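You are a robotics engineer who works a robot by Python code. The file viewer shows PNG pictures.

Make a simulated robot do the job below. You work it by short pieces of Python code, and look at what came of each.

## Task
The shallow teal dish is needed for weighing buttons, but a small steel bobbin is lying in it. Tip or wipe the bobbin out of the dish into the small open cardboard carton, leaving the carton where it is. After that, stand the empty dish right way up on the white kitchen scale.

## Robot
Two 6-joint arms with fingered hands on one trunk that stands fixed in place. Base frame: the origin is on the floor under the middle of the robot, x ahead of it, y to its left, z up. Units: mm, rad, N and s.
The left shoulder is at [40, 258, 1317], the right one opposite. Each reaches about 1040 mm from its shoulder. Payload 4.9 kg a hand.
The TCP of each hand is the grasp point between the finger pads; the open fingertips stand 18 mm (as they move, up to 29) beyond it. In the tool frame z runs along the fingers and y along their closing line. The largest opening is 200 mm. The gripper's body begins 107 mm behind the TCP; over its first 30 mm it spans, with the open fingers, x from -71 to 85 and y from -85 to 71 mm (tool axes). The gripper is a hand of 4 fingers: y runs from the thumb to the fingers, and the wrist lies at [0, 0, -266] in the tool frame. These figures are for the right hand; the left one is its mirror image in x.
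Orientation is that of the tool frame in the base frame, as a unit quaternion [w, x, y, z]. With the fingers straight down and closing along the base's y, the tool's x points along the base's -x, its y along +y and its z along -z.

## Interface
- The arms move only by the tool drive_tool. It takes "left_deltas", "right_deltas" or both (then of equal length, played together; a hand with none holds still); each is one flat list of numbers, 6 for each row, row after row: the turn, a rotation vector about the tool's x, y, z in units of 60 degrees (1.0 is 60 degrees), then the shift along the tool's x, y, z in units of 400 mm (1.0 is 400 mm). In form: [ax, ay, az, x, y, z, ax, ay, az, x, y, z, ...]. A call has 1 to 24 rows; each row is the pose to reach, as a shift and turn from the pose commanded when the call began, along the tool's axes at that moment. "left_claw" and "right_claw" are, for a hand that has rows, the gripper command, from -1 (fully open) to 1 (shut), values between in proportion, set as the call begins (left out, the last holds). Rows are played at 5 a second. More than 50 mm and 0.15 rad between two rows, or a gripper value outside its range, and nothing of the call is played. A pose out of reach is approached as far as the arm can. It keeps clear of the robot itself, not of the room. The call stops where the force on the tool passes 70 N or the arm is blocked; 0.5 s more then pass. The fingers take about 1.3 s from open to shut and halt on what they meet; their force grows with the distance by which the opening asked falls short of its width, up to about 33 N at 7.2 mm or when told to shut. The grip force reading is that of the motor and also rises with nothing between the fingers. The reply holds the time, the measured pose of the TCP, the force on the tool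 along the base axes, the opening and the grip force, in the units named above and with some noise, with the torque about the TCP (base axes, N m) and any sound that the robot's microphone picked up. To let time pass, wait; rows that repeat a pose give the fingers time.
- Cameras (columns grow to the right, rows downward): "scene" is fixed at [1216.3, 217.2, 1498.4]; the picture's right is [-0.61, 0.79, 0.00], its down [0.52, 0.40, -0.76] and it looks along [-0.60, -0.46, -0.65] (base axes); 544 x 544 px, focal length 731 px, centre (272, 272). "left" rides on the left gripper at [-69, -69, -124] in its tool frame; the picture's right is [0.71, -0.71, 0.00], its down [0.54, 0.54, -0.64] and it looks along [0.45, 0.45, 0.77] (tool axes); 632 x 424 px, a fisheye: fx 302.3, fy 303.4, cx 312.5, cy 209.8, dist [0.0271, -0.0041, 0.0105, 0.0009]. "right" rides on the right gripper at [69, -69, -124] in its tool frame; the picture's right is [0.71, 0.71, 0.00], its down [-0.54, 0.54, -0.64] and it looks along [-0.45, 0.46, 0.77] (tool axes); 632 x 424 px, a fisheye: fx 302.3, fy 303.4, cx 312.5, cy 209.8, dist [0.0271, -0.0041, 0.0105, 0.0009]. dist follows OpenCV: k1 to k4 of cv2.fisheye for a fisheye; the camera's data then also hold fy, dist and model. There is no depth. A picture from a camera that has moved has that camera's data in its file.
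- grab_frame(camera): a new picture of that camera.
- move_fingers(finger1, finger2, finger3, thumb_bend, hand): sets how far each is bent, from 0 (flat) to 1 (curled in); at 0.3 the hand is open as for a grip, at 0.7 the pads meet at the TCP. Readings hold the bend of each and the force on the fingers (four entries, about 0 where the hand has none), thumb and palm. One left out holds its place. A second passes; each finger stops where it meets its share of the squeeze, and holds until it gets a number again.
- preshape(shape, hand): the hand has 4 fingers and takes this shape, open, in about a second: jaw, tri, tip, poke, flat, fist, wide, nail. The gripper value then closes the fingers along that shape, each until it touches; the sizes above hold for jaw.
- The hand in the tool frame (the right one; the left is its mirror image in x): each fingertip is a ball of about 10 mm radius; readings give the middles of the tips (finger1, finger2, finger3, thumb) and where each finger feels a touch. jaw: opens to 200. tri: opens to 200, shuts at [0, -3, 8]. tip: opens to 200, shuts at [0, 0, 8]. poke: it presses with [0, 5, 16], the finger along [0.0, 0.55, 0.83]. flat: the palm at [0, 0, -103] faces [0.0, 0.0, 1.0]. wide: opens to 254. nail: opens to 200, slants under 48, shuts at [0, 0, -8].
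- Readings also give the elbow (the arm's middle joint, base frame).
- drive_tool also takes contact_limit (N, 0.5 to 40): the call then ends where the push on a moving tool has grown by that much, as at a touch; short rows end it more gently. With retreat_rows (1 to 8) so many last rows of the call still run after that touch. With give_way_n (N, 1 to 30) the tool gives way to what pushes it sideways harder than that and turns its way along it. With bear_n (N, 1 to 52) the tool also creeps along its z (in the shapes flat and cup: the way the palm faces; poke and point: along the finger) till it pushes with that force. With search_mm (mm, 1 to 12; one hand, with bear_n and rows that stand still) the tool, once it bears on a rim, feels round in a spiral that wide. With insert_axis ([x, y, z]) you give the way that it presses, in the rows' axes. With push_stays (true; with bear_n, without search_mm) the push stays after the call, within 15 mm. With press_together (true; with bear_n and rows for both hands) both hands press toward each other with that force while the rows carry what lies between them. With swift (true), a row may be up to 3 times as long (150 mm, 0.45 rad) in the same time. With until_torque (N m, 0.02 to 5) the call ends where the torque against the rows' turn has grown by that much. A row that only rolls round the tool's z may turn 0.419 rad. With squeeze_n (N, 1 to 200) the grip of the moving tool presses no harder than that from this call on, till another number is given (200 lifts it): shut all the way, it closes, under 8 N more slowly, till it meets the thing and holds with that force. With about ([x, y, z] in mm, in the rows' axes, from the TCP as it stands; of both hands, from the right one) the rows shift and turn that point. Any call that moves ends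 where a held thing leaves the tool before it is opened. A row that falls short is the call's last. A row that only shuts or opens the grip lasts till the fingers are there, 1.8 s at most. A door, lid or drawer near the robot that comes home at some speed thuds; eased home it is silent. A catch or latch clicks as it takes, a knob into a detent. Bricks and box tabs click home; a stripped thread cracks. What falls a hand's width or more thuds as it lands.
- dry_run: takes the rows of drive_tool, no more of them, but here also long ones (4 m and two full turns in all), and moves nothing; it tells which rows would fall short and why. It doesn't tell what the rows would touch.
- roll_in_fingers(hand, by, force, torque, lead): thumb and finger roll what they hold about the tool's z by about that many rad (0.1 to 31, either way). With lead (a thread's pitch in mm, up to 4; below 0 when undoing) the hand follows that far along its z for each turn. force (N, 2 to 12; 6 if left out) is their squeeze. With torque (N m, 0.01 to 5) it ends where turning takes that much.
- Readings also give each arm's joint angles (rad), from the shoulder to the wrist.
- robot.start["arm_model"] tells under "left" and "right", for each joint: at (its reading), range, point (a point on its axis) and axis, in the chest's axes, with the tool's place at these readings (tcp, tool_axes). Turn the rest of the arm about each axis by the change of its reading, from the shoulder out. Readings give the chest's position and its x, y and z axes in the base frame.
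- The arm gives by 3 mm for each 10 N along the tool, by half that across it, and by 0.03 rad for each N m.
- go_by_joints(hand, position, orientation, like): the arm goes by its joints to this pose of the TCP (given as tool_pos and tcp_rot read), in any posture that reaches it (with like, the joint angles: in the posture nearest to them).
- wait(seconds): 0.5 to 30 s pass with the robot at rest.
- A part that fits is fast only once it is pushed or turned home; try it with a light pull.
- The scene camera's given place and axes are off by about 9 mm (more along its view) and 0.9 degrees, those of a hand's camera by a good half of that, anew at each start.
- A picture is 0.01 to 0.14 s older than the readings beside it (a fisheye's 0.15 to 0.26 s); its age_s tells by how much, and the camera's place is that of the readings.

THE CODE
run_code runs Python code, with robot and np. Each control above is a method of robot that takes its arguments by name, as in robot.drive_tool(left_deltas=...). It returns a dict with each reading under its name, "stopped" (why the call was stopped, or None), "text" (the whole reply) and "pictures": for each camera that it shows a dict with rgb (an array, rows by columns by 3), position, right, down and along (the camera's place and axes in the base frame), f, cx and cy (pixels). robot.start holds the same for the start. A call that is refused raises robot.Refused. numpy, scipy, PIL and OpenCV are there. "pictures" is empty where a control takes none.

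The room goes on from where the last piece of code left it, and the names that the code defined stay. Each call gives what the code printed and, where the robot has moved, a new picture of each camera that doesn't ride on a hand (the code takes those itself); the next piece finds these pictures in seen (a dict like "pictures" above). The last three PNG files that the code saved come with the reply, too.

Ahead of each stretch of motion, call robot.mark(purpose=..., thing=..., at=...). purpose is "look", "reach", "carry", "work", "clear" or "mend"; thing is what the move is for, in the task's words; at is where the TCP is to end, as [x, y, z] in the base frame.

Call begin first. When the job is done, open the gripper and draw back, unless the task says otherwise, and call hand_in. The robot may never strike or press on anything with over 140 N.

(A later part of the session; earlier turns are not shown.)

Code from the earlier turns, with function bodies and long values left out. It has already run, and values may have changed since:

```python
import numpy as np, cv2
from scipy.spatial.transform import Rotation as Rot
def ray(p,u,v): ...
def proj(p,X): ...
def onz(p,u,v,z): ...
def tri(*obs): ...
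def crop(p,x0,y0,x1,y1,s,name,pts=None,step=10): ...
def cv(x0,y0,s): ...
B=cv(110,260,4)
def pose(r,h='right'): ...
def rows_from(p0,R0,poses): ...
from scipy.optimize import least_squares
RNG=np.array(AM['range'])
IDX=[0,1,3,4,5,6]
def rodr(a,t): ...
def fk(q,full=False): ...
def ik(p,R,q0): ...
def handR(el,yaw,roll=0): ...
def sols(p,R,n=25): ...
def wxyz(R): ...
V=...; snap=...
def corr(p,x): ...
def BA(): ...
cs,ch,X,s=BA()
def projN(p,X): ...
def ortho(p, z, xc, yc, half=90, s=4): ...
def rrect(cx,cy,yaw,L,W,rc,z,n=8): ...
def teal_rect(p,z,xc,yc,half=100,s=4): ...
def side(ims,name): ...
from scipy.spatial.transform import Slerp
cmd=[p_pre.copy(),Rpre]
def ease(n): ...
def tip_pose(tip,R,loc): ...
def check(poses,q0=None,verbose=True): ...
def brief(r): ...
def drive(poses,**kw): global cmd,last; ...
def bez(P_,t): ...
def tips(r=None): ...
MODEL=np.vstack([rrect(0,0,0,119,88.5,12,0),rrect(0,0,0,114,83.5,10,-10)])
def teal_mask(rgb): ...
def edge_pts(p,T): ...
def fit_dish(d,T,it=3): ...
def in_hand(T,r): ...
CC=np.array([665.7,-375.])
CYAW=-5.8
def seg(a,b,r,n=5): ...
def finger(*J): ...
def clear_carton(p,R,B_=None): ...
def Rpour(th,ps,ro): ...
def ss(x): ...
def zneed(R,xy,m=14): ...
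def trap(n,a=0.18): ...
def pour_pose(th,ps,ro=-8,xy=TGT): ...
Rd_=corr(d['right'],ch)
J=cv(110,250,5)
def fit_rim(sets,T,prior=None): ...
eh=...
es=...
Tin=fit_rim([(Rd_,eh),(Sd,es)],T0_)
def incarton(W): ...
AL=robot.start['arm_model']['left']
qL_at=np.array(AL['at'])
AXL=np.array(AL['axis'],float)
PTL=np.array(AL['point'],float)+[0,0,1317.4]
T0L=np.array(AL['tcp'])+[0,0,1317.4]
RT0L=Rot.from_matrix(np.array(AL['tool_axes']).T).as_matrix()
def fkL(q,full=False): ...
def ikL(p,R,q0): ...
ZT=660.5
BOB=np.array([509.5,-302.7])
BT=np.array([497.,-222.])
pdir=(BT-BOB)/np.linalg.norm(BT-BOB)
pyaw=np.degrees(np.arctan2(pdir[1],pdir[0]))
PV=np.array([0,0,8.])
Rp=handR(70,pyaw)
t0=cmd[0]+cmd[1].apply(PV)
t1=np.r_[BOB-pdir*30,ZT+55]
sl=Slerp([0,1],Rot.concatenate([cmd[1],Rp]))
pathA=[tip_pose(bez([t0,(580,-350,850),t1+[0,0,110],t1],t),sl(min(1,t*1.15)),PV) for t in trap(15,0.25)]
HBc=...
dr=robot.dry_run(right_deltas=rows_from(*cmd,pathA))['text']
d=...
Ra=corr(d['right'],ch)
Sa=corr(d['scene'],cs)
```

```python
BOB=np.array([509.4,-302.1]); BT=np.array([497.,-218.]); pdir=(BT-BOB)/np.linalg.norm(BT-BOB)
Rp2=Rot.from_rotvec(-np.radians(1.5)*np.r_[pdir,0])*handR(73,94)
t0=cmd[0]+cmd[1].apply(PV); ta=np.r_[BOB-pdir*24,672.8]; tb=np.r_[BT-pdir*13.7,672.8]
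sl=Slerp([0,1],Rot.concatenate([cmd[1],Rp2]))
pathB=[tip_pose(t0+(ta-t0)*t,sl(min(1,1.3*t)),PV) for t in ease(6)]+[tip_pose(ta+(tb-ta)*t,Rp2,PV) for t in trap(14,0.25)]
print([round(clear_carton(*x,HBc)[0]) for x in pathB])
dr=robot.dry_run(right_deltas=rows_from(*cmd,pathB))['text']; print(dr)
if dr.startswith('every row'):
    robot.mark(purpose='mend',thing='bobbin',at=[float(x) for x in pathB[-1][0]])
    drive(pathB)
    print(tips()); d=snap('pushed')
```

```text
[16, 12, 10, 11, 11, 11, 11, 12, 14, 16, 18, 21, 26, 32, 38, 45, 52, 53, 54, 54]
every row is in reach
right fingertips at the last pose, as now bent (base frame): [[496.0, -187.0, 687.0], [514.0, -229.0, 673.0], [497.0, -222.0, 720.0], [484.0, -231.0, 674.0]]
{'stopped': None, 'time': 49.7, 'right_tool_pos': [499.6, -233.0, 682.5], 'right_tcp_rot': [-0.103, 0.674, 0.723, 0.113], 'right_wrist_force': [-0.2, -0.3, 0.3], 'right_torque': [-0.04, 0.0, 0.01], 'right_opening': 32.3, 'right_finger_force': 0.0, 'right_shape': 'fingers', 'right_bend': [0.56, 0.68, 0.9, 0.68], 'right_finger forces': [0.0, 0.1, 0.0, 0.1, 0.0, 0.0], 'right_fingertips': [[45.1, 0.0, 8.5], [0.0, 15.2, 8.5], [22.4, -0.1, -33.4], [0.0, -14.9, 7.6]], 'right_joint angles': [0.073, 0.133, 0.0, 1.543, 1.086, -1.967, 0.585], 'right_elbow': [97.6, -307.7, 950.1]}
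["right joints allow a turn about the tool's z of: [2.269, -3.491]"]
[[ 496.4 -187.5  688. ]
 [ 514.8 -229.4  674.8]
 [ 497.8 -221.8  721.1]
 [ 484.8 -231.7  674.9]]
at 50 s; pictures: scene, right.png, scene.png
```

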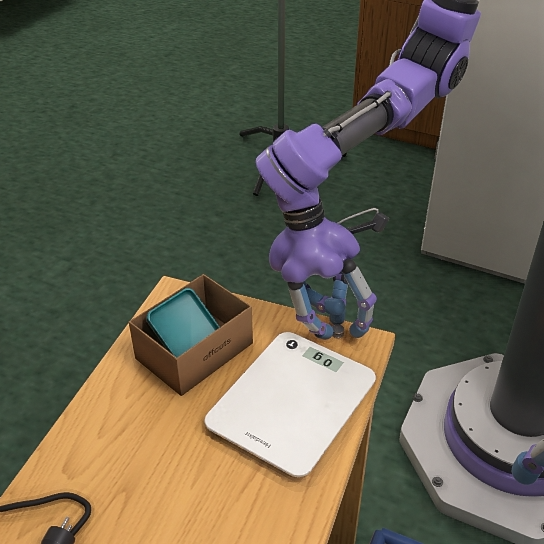

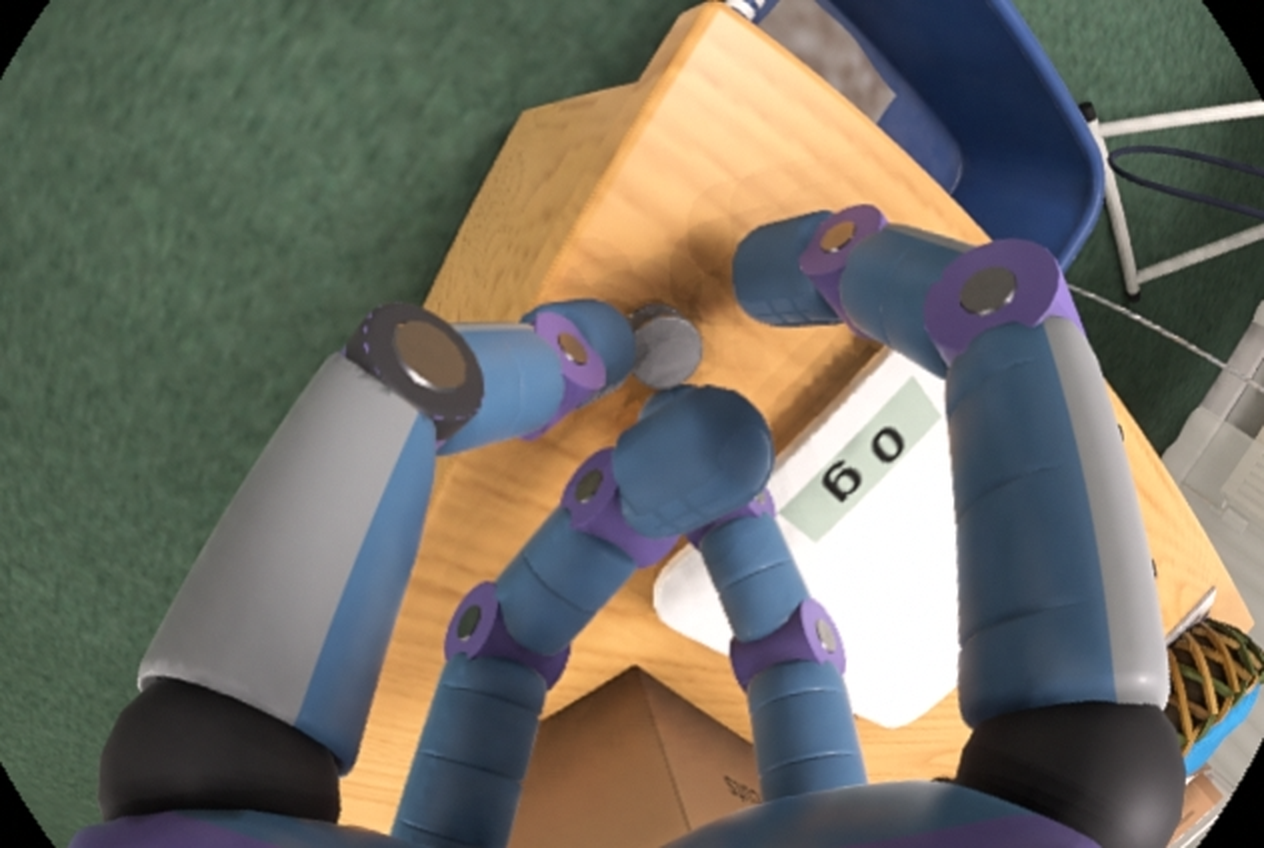

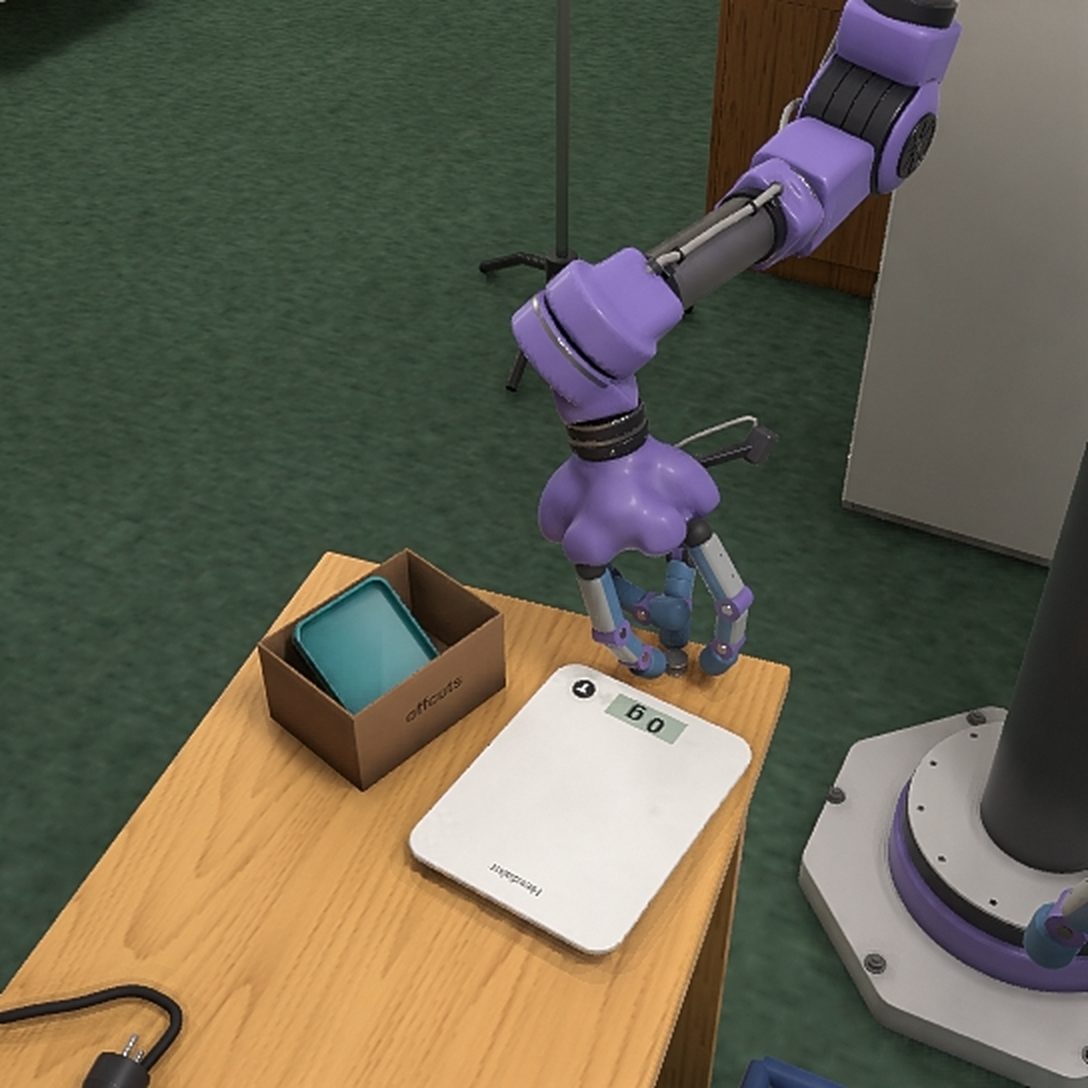

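```python
t0=cmd[0]+cmd[1].apply(PV); Rc=cmd[1]
pathC=[tip_pose(bez([t0,t0+np.r_[-pdir*9,10],t0+[0,-12,75]],t),Rc,PV) for t in ease(5)]
PS=np.array([0,0,19.]); Rx=handR(86,83.7)
gpt=Tin[0]+Tin[1].apply([-15,0,-7]); print(gpt.round(1),incarton(gpt).round(1))
t1=pathC[-1][0]+Rc.apply(PS); t2=np.r_[gpt[:2],762.]
sl=Slerp([0,1],Rot.concatenate([Rc,Rx]))
pathD=[tip_pose(bez([t1,t1+[10,-20,75],t2+[-20,20,55],t2],t),sl(t),PS) for t in trap(13,0.3)]
def handmodel(f1,f2,f3,th):
    return np.array(finger(*[(r,0,z) for r,z in f1])+finger(*[(-r,0,z) for r,z in f3])+finger(*[(0,r,z) for r,z in f2])+finger(*[(0,-r,z) for r,z in th])
      +[(52*np.cos(a),52*np.sin(a),z,22) for a in np.arange(8)*np.pi/4 for z in(-122,-145)]+[(72,-72,-132,24)]+seg((0,0,-170),(0,0,-266),45)+[(0,0,-266,70)])
STR=[(56,-106),(58,-42),(59,-3),(60,19)]; TUCK=[(56,-106),(42,-47),(5,-27),(-22,-33)]; F35=[(56,-106),(72,-46),(54,-11),(35,8)]
HBs=handmodel(F35,STR,TUCK,STR)
print([round(clear_carton(*x,HBs)[0]) for x in pathD])
dr=robot.dry_run(right_deltas=rows_from(*cmd,pathC+pathD))['text']; print(dr)
if dr.startswith('every row') and min(clear_carton(*x,HBs)[0] for x in pathD)>7:
    robot.mark(purpose='mend',thing='teal dish',at=[float(x) for x in pathD[-1][0]])
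    drive(pathC)
    last=robot.move_fingers(hand='right',finger1=0.6,finger2=0.015,thumb_bend=0.015); brief(last)
    ft=np.array(last['right_fingertips'])
    drive(pathD)
    print(tips()); d=snap('over_carton')
```

```text
[ 671.6 -386.   712.7] [  6.9 -10.4 712.7]
[70, 68, 61, 52, 46, 46, 47, 44, 37, 27, 18, 12, 10]
every row is in reach
right fingertips at the last pose, as now bent (base frame): [[676.0, -342.0, 775.0], [686.0, -388.0, 772.0], [673.0, -368.0, 815.0], [656.0, -385.0, 773.0]]
{'stopped': None, 'time': 51.2, 'right_tool_pos': [498.9, -244.3, 756.5], 'right_tcp_rot': [-0.103, 0.674, 0.723, 0.113], 'right_wrist_force': [0.1, -0.8, 0.6], 'right_torque': [-0.01, 0.01, -0.02], 'right_opening': 32.3, 'right_finger_force': 0.0, 'right_shape': 'fingers', 'right_bend': [0.56, 0.68, 0.9, 0.68], 'right_finger forces': [0.1, 0.0, 0.1, 0.0, 0.0, 0.1], 'right_fingertips': [[45.1, 0.0, 8.5], [0.0, 15.2, 8.5], [22.4, -0.1, -33.4], [0.0, -14.9, 7.6]], 'right_joint angles': [0.08, 0.192, 0.0, 1.712, 1.288, -2.206, 0.803], 'right_elbow': [103.7, -328.2, 953.4]}
["right joints allow a turn about the tool's z of: [2.094, -3.665]"]
{'stopped': None, 'time': 52.5, 'right_tool_pos': [499.3, -244.5, 756.7], 'right_tcp_rot': [-0.103, 0.674, 0.723, 0.113], 'right_wrist_force': [0.3, 0.6, 0.6], 'right_mean force': [-0.07, 0.06, -0.03], 'right_torque': [-0.04, 0.0, 0.01], 'right_opening': 56.7, 'right_finger_force': 0.1, 'right_shape': 'fingers', 'right_bend': [0.6, 0.54, 0.9, 0.58], 'right_finger forces': [0.1, 0.1, 0.0, 0.0, 0.0, 0.0], 'right_fingertips': [[35.0, -0.9, 7.8], [-0.1, 44.6, 18.1], [22.4, -0.1, -33.4], [-0.4, -61.5, 16.4]], 'right_joint angles': [0.082, 0.194, 0.0, 1.71, 1.292, -2.208, 0.805], 'right_elbow': [103.1, -332.6, 955.7]}
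[]
{'stopped': None, 'time': 55.6, 'right_tool_pos': [670.7, -386.9, 780.4], 'right_tcp_rot': [-0.028, 0.745, 0.666, 0.027], 'right_wrist_force': [-0.4, -0.1, 0.1], 'right_torque': [-0.01, 0.03, 0.0], 'right_opening': 139.3, 'right_finger_force': 0.0, 'right_shape': 'fingers', 'right_bend': [0.6, 0.31, 0.9, 0.09], 'right_finger forces': [0.1, 0.0, 0.0, 0.0, 0.0, 0.1], 'right_fingertips': [[35.0, -0.9, 7.8], [0.4, 106.3, 11.2], [22.4, -0.1, -33.4], [-0.7, -147.3, -15.5]], 'right_joint angles': [0.616, 0.251, 0.0, 1.035, 0.976, -2.054, 0.684], 'right_elbow': [274.0, -350.2, 1044.3]}
["right joints allow a turn about the tool's z of: [2.269, -3.665]"]
[[ 673.7 -351.5  775.3]
 [ 776.4 -397.5  768.7]
 [ 673.  -367.3  815.4]
 [ 524.2 -372.4  796.6]]
at 56 s; pictures: scene, right.png, scene.png
```

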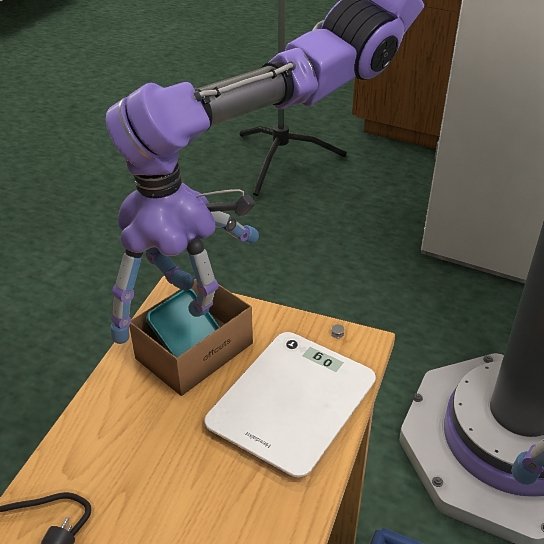

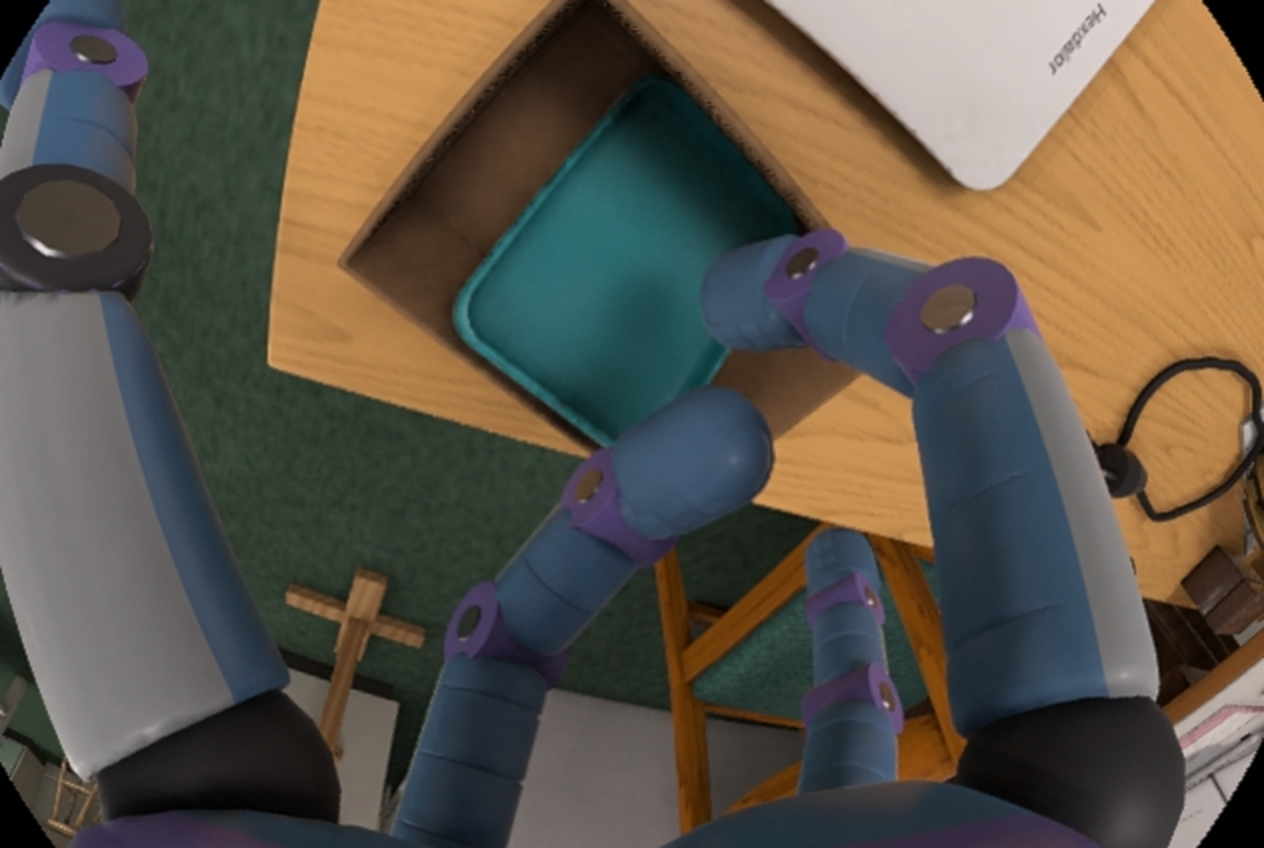

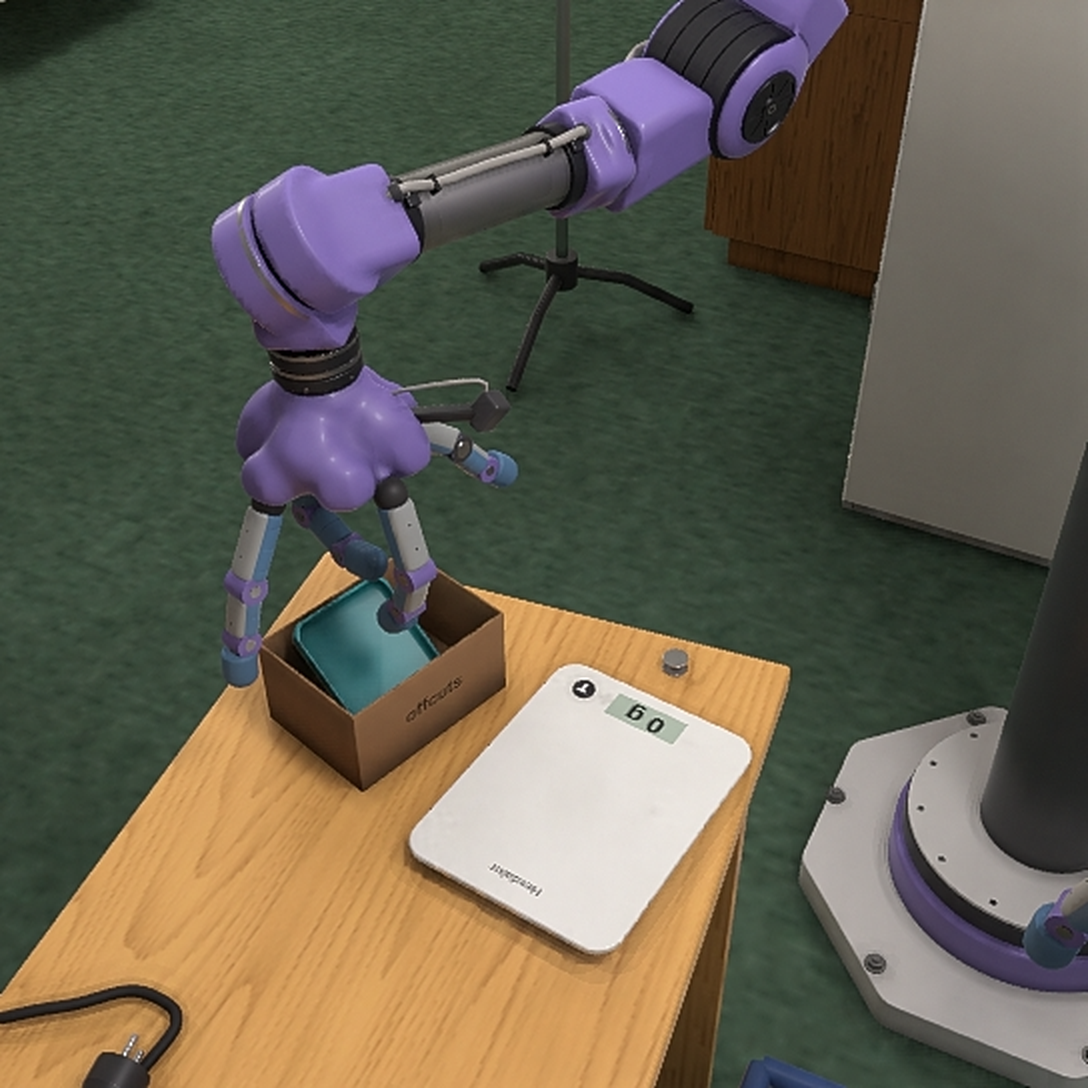

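```python
Rb=corr(d['right'],ch);Sb=corr(d['scene'],cs)
crop(d['right'],160,0,440,240,5,'a.png',pts=projN(Rb,Tin[1].apply(MODEL)+Tin[0]),step=20)
crop(d['right'],215,100,295,190,12,'b.png')
v0=[v for v in V if v['tag']=='over_bobbin'][0]
crop(v0['right'],270,260,480,424,6,'c.png',pts=projN(corr(v0['right'],ch),Tin[1].apply(MODEL)+Tin[0]),step=20)
print('cam in dish frame',Tin[1].inv().apply(Rb['position']-Tin[0]).round(1),Tin[1].inv().apply(corr(v0['right'],ch)['position']-Tin[0]).round(1),Tin[1].inv().apply(Sb['position']-Tin[0]).round(1))
```

```text
cam in dish frame [-83.3  68.8 175.8] [-67.5 234.5 127.6] [  46.5 -462.3 1006.9]
at 56 s; pictures: a.png, b.png, c.png
```

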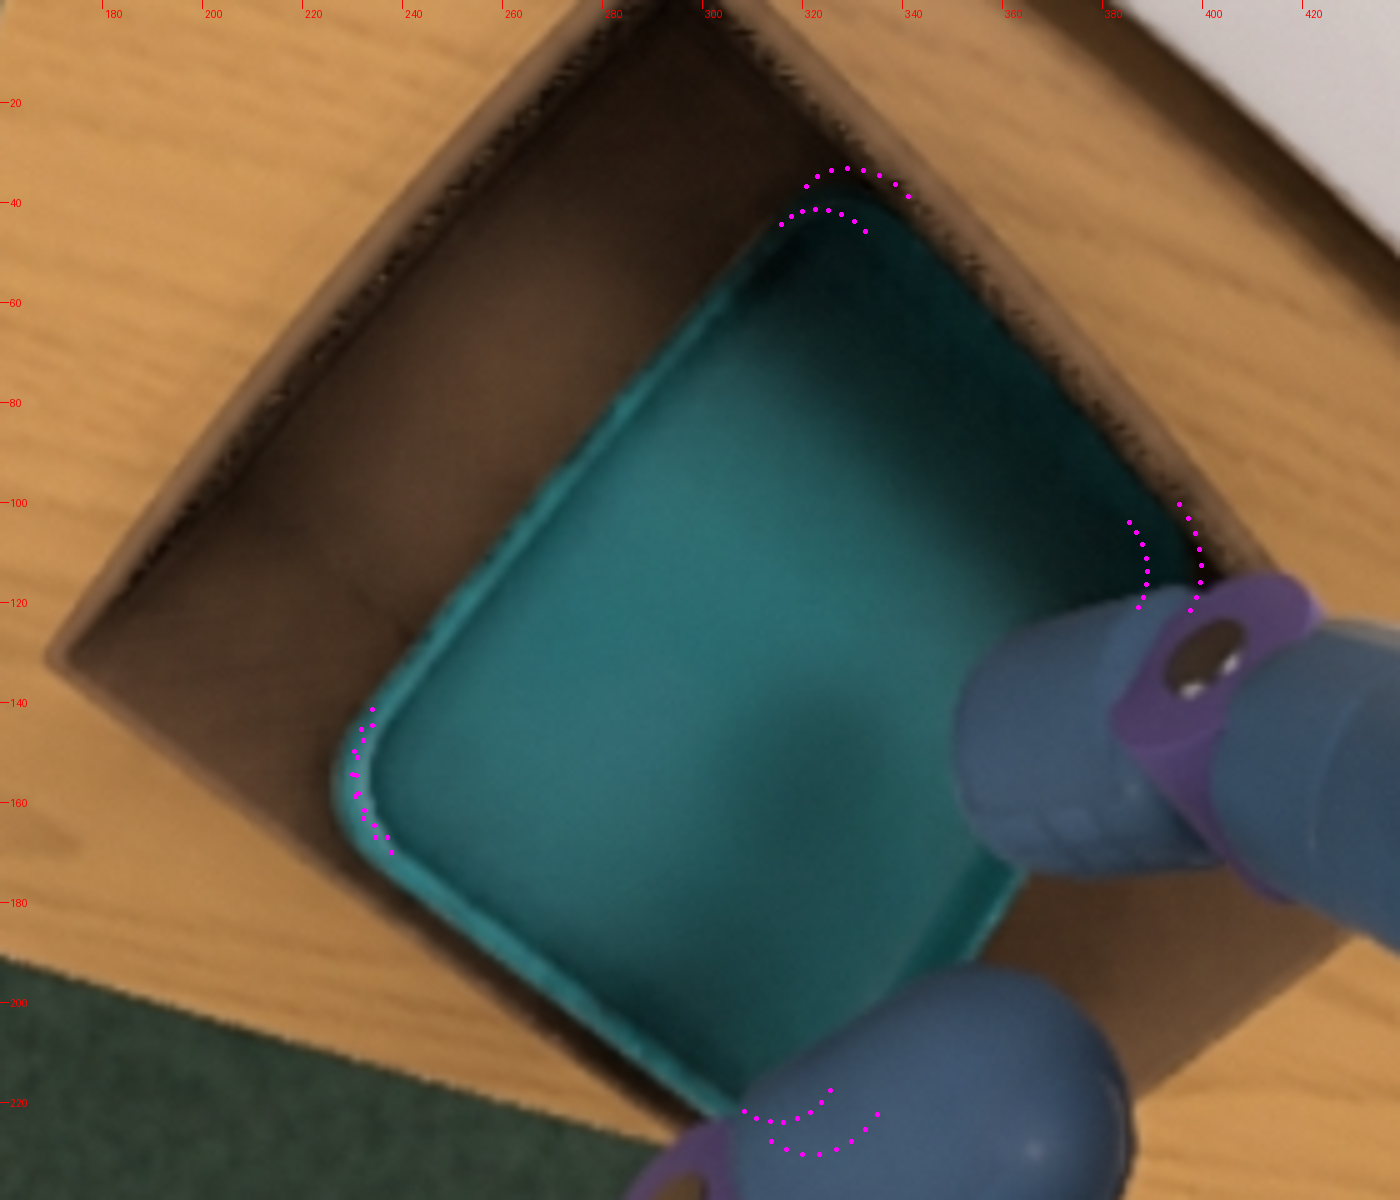

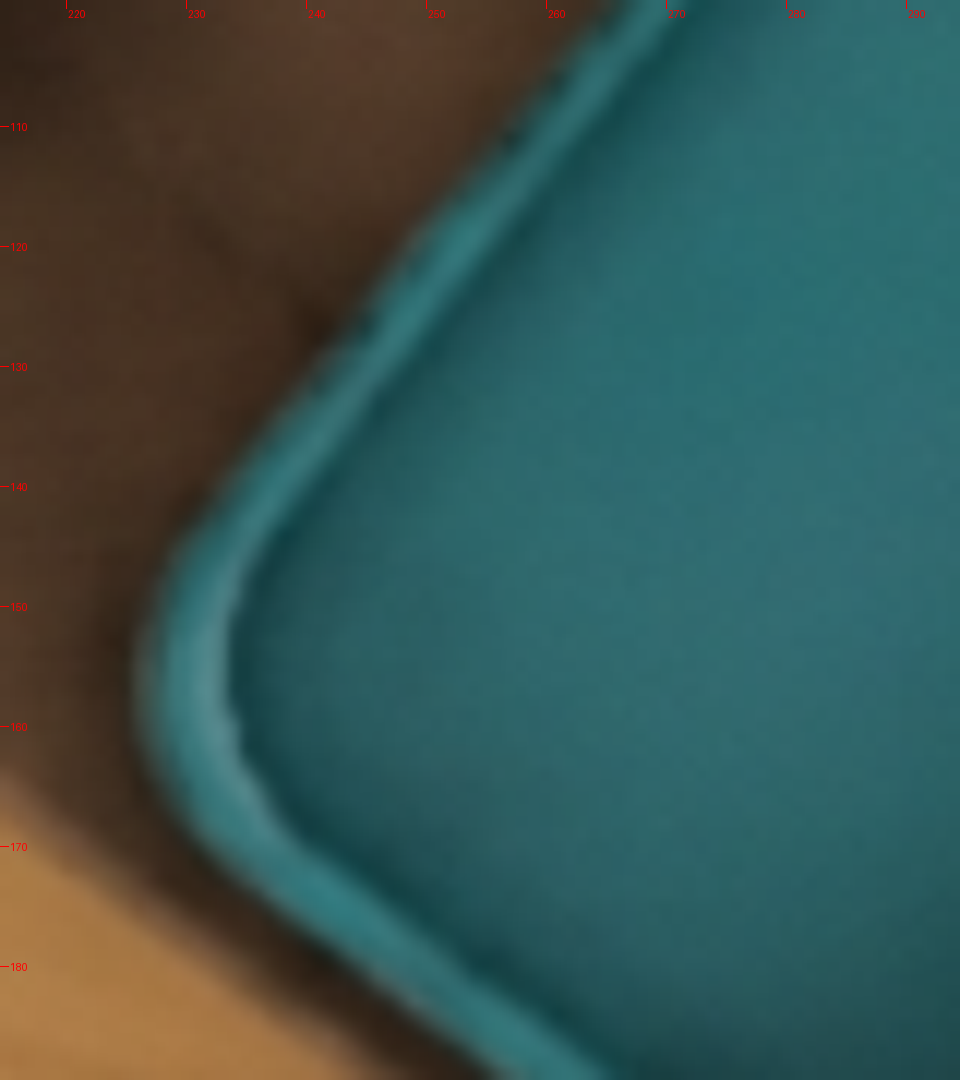

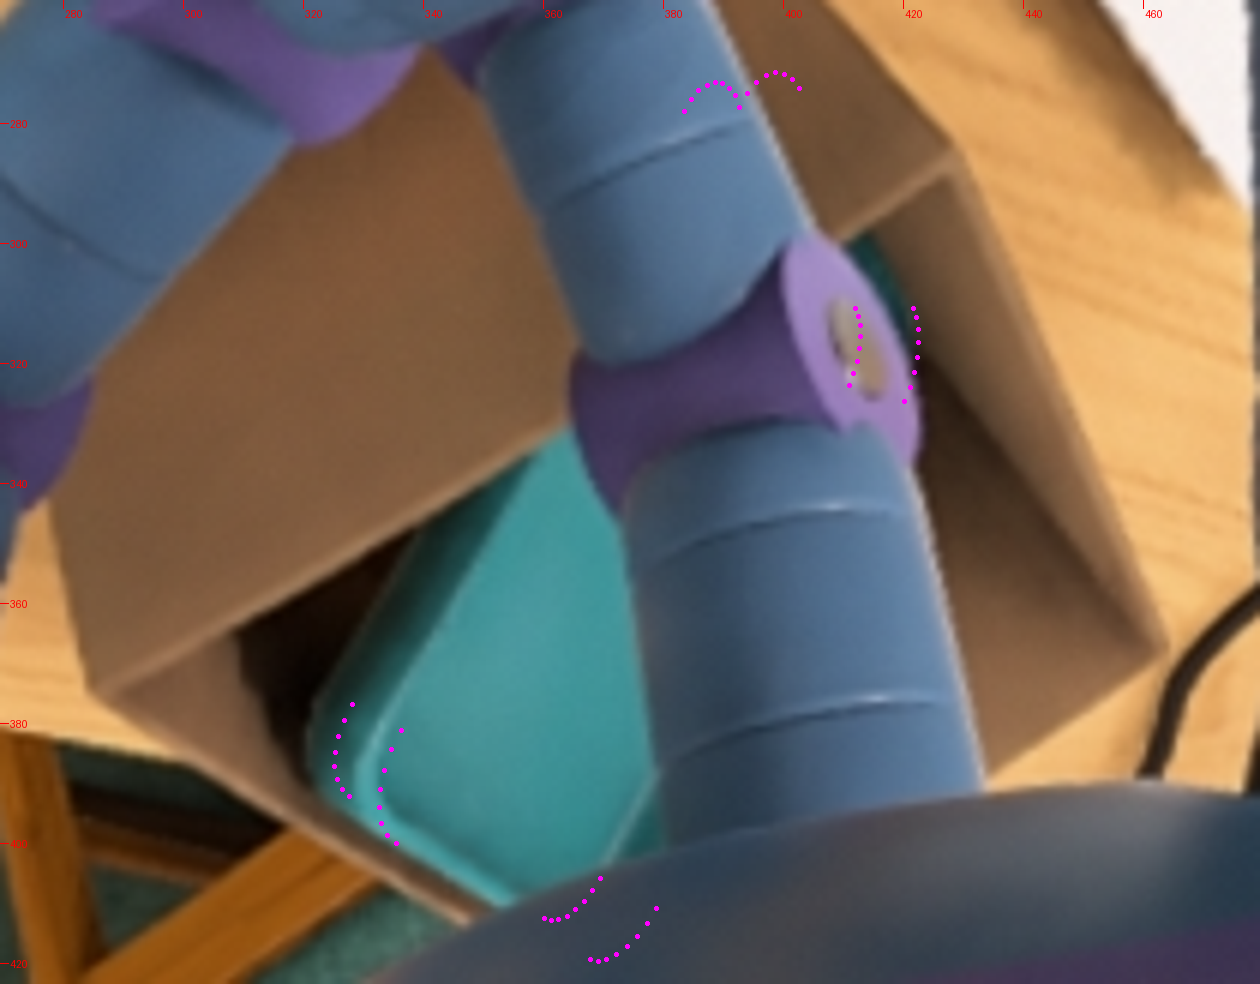

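```python
La=cv(160,0,5);Lb=cv(215,100,12);Lc=cv(270,260,6);Ls=cv(120,265,6);R0v=corr(v0['right'],ch)
feat=[(Rb,'sil',[Lb(*c) for c in [(612,0),(480,160),(330,355),(200,520),(150,600),(135,690),(165,790),(230,870),(350,965),(500,1075)]]+[La(*c) for c in [(720,285),(600,415),(680,1097),(1025,880),(980,950),(850,195),(905,222),(1000,328),(1100,445),(1175,540)]]),
(Rb,'in',[Lb(*c) for c in [(688,0),(560,160),(400,360),(270,530),(232,620),(228,700),(255,790),(300,845),(450,955),(600,1075)]]),
(R0v,'sil',[Lc(*c) for c in [(418,535),(370,622),(320,700),(308,745),(325,792),(400,840),(500,905)]]),
(R0v,'in',[Lc(*c) for c in [(545,470),(460,600),(390,725),(378,775),(395,815),(470,870)]]),
(Sb,'out',es+[Ls(*c) for c in [(400,139),(430,147),(460,185),(530,280),(598,372),(300,192),(200,258),(168,290)]]),
(Sb,'sil',[Ls(*c) for c in [(158,330),(200,402),(260,490)]]),(Rd_,'out',eh)]
def pd(hull,e): 
    h=cv2.convexHull(hull.astype(np.float32)); return [cv2.pointPolygonTest(h,(float(u),float(v)),True) for u,v in e]
def numjac(f,st): return lambda x:np.array([(f(x+st*e)-f(x-st*e))/(2*st@e) for e in np.eye(len(st))]).T
def fdish(x):
    R=Tin[1]*Rot.from_rotvec(x[3:6]); c=Tin[0]+x[:3]; L_,W_,H_,rc,t_=x[6:11]; res=[[(L_-119)/2,(W_-88.5)/1.5,(rc-12)/3,(t_-2)/.5]]
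    top=rrect(0,0,0,L_,W_,rc,0,12); M={'out':top,'sil':np.vstack([top,top-[0,0,H_]]),'in':rrect(0,0,0,L_-2*t_,W_-2*t_,rc-t_,0,12)}
    for p,k,e in feat: res.append(pd(projN(p,R.apply(M[k])+c),e))
    return np.concatenate(res)
st=np.array([.1,.1,.1,.002,.002,.002,.1,.1,.1,.1,.1])
s=least_squares(fdish,np.r_[0,0,-2,0,0,0,119,88.5,12,12,2.],jac=numjac(fdish,st),loss='soft_l1',x_scale=st)
Tin2=(Tin[0]+s.x[:3],Tin[1]*Rot.from_rotvec(s.x[3:6])); print('dish',np.sqrt(np.mean(s.fun**2)).round(2),Tin2[0].round(1),Tin2[1].as_euler('ZYX',degrees=True).round(1),s.x[6:].round(1)); DIM=s.x[6:].copy()
cf=[(Rb,0,[La(*c) for c in [(575,5),(400,195),(200,440),(50,645),(765,0),(950,195),(1150,415),(1275,570),(50,672),(250,822),(500,1010),(680,1140),(1350,938),(1250,1015),(1145,1098)]]),
(Rb,1,[La(*c) for c in [(605,10),(430,190),(225,440),(75,650)]]),
(Sb,0,[Ls(*c) for c in [(60,337),(200,245),(350,148),(490,60),(520,65),(650,152),(780,242),(70,358),(200,458),(330,562),(360,562),(550,422),(780,263)]]),
(R0v,0,[Lc(*c) for c in [(100,682),(300,565),(550,428),(860,222),(940,160),(965,175),(1060,400),(1165,640),(1150,665),(1000,770),(110,712),(300,832),(455,920)]])]
def fcar(x):
    res=[[(x[6]-2.5)/1]]
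    for p,k,e in cf:
        res.append(pd(projN(p,np.vstack([np.linspace(a,b,12) for a,b in zip(*(lambda C:(C,np.roll(C,-1,0)))(rrect(x[0],x[1],x[2],x[3]-2*k*x[6],x[4]-2*k*x[6],0,x[5],1)))])),e))
    return np.concatenate(res)
st=np.ones(7)*.1
s2=least_squares(fcar,np.r_[CC,CYAW,147,107,739,2.5],jac=numjac(fcar,st),loss='soft_l1'); print('carton',np.sqrt(np.mean(s2.fun**2)).round(2),s2.x.round(1)); CAR=s2.x.copy()
CC=CAR[:2]; CYAW=CAR[2]
top=rrect(0,0,0,*DIM[:2],DIM[3],0,8); MODEL2=np.vstack([top,top-[0,0,DIM[2]]])
Wd=incarton(Tin2[1].apply(MODEL2)+Tin2[0]); print(Wd.min(0).round(1),Wd.max(0).round(1),'inner half',CAR[3]/2-CAR[6],CAR[4]/2-CAR[6])
robot.mark(purpose='mend',thing='teal dish',at=[672.,-386.,730.])
last=robot.preshape(shape='flat',hand='right'); brief(last)
```

```text
dish 0.89 [ 673.2 -371.9  709.7] [83.9 35.8 -0.8] [116.8  88.5  10.3  13.    2.1]
carton 0.99 [ 667.4 -374.5   -6.1  148.8  108.8  738.1    2.6]
[-38.7 -50.4 666.8] [ 50.   50.8 744.2] inner half 71.82718042762153 51.852603234111356
{'stopped': None, 'time': 56.5, 'right_tool_pos': [670.6, -386.8, 780.3], 'right_tcp_rot': [-0.028, 0.745, 0.665, 0.027], 'right_wrist_force': [-0.8, 0.4, -0.9], 'right_torque': [0.02, -0.02, -0.03], 'right_opening': 195.0, 'right_finger_force': 0.1, 'right_shape': 'flat', 'right_bend': [0.58, 0.54, 0.59, 0.75], 'right_finger forces': [0.0, 0.0, 0.1, 0.0, 0.0, 0.0], 'right_fingertips': [[32.6, 5.0, 18.2], [-1.2, 39.8, 21.0], [-28.8, 2.6, 16.9], [-0.5, 24.8, -8.1]], 'right_joint angles': [0.614, 0.251, 0.0, 1.035, 0.976, -2.054, 0.684], 'right_elbow': [276.3, -350.5, 1041.0]}
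[]
at 56 s; pictures: scene
```

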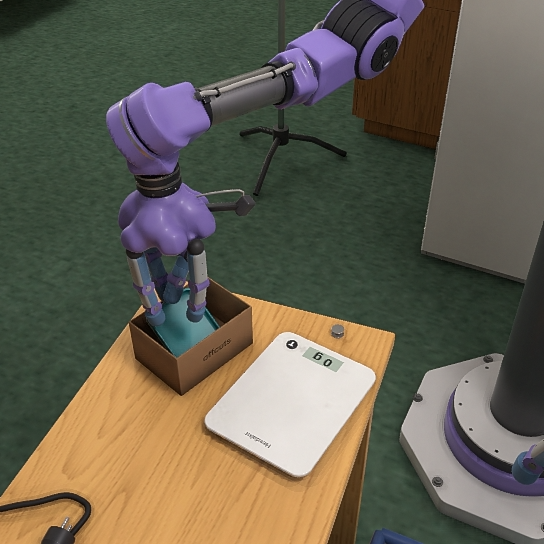

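```python
r=robot.grab_frame(camera='right'); print({k:r[k] for k in r if k.startswith('right_f') or k in('time','right_bend')})
d=snap('flat'); crop(d['scene'],100,220,280,400,6,'a.png')
```

```text
{}
at 56 s; pictures: right.png, scene.png, a.png
```

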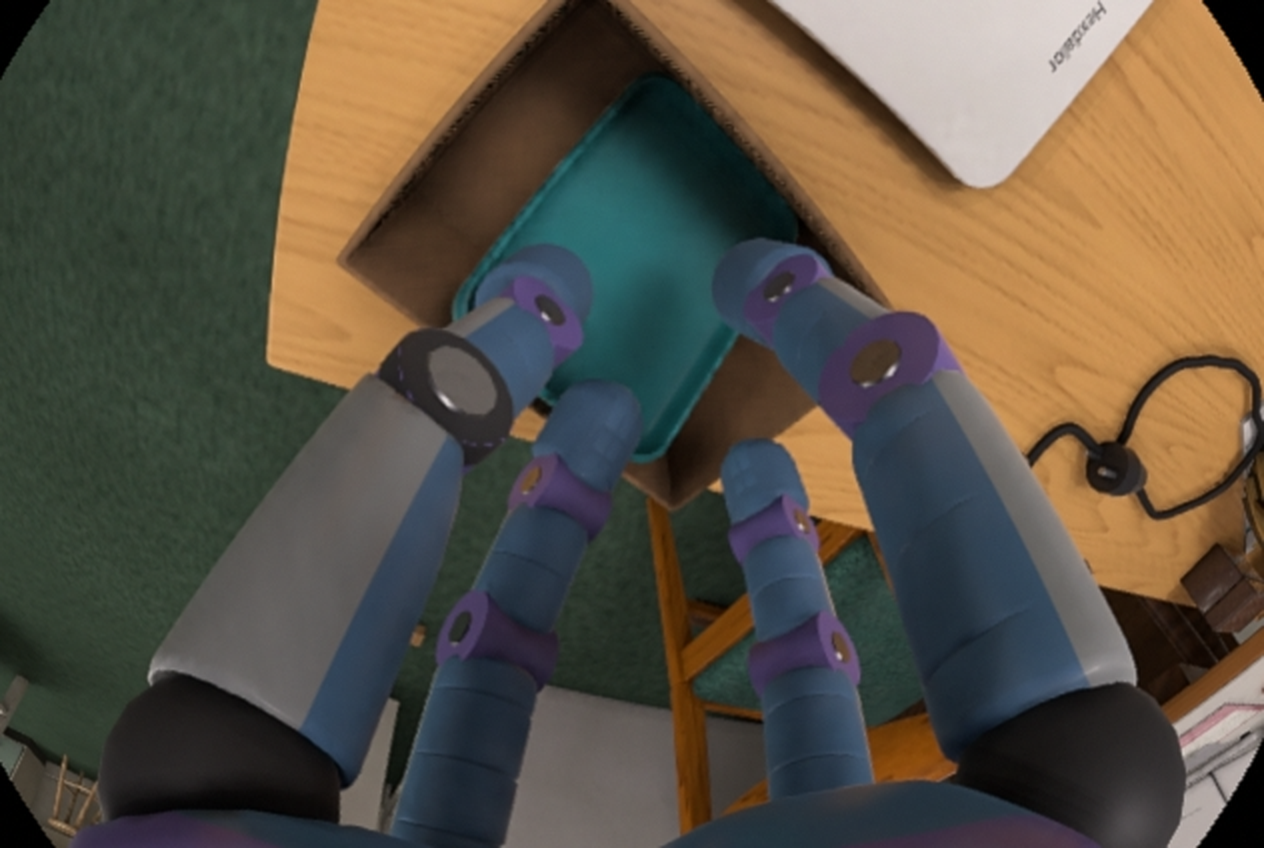

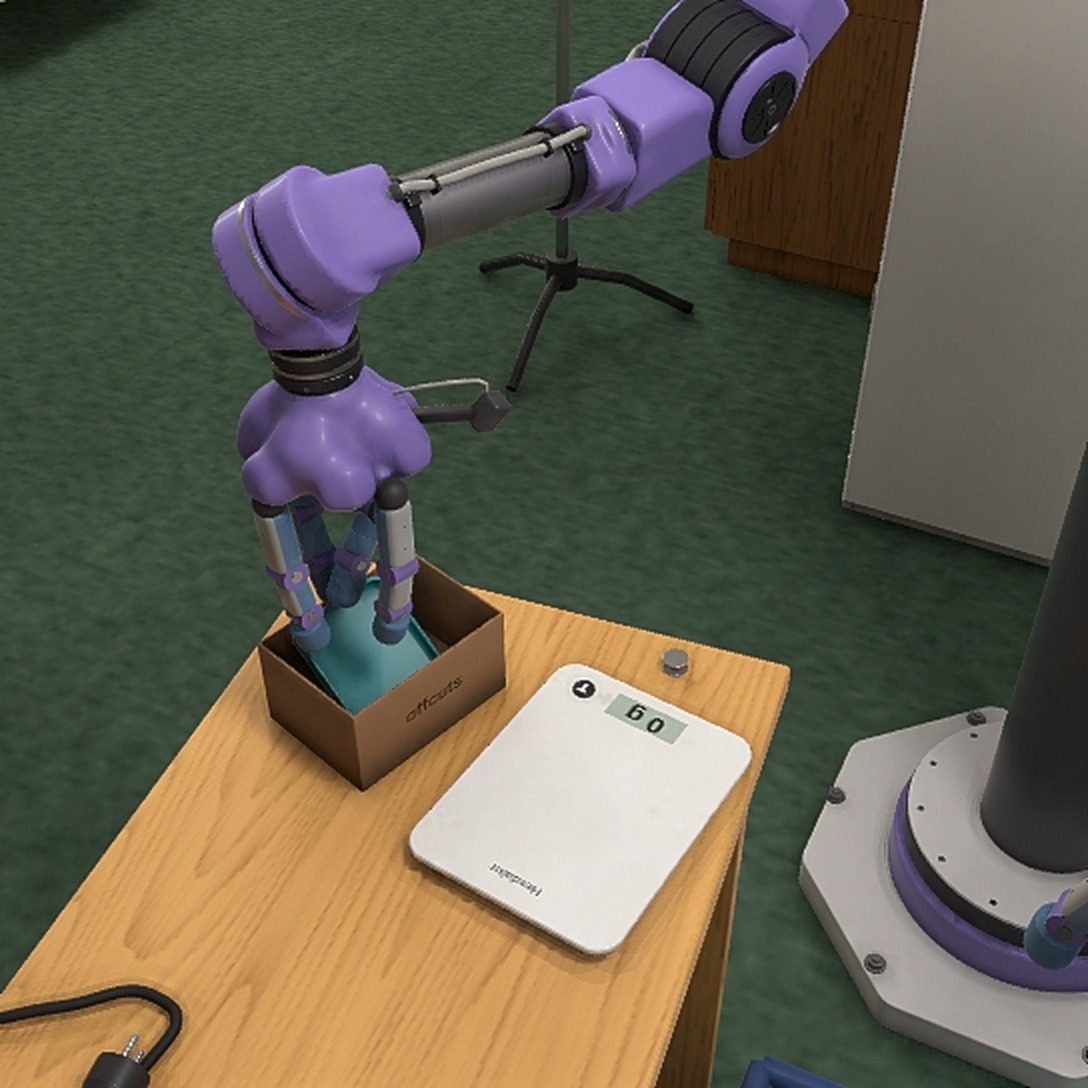

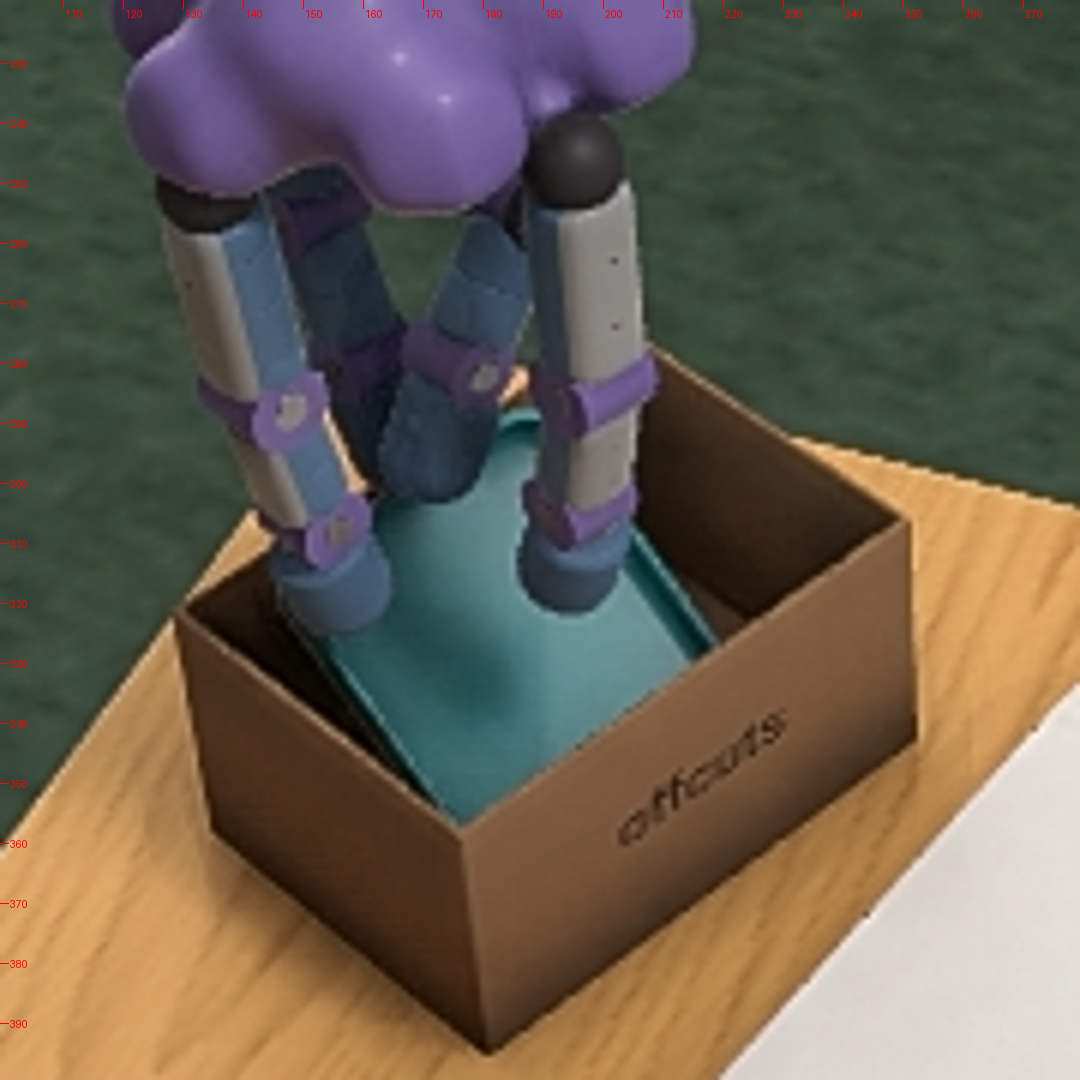

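```python
last=robot.move_fingers(hand='right',thumb_bend=0.45,finger1=0.56); brief(last)
last=robot.move_fingers(hand='right',thumb_bend=0.45,finger1=0.56,finger3=0.9); brief(last)
last=robot.wait(seconds=2.0); brief(last)
d=snap('preshaped'); crop(d['scene'],100,200,280,400,5,'a.png')
```

```text
{'stopped': None, 'time': 57.8, 'right_tool_pos': [670.6, -386.8, 780.3], 'right_tcp_rot': [-0.028, 0.745, 0.665, 0.027], 'right_wrist_force': [0.1, -0.4, 0.1], 'right_mean force': [0.0, 0.07, 0.28], 'right_torque': [-0.03, -0.03, 0.0], 'right_opening': 30.9, 'right_finger_force': 0.0, 'right_shape': 'fingers', 'right_bend': [0.54, 0.57, 0.57, 0.87], 'right_finger forces': [0.0, 0.1, 0.0, 0.0, 0.1, 0.0], 'right_fingertips': [[44.2, -0.7, 18.3], [-0.7, 31.9, 19.3], [-32.3, 3.2, 19.3], [-0.5, 3.4, 5.8]], 'right_joint angles': [0.614, 0.251, 0.0, 1.037, 0.976, -2.054, 0.684], 'right_elbow': [275.6, -353.0, 1043.5]}
[]
{'stopped': None, 'time': 59.1, 'right_tool_pos': [670.6, -386.8, 780.4], 'right_tcp_rot': [-0.028, 0.745, 0.665, 0.027], 'right_wrist_force': [-0.3, -0.5, 0.4], 'right_mean force': [-0.01, -0.24, -0.09], 'right_torque': [0.02, 0.01, 0.03], 'right_opening': 48.2, 'right_finger_force': 0.1, 'right_shape': 'fingers', 'right_bend': [0.49, 0.57, 0.72, 0.7], 'right_finger forces': [0.0, 0.1, 0.1, 0.1, 0.0, 0.0], 'right_fingertips': [[58.3, 0.0, 17.1], [-0.7, 31.9, 19.3], [-1.8, -0.1, 7.3], [-0.1, -25.6, 15.5]], 'right_joint angles': [0.614, 0.251, 0.0, 1.037, 0.976, -2.054, 0.684], 'right_elbow': [275.6, -353.0, 1043.5]}
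[]
{'stopped': None, 'time': 61.1, 'right_tool_pos': [670.6, -386.7, 780.4], 'right_tcp_rot': [-0.028, 0.745, 0.665, 0.027], 'right_wrist_force': [-0.3, 0.7, 0.1], 'right_mean force': [-0.05, 0.04, 0.03], 'right_torque': [0.02, 0.0, 0.03], 'right_opening': 64.9, 'right_finger_force': 0.0, 'right_shape': 'fingers', 'right_bend': [0.54, 0.57, 0.8, 0.49], 'right_finger forces': [0.0, 0.0, 0.1, 0.0, 0.0, 0.0], 'right_fingertips': [[48.5, 0.2, 10.0], [-0.7, 31.9, 19.3], [12.9, 0.1, -10.6], [0.1, -64.1, 9.4]], 'right_joint angles': [0.614, 0.251, 0.0, 1.037, 0.976, -2.054, 0.684], 'right_elbow': [275.6, -353.0, 1043.5]}
[]
at 61 s; pictures: scene, right.png, scene.png, a.png
```

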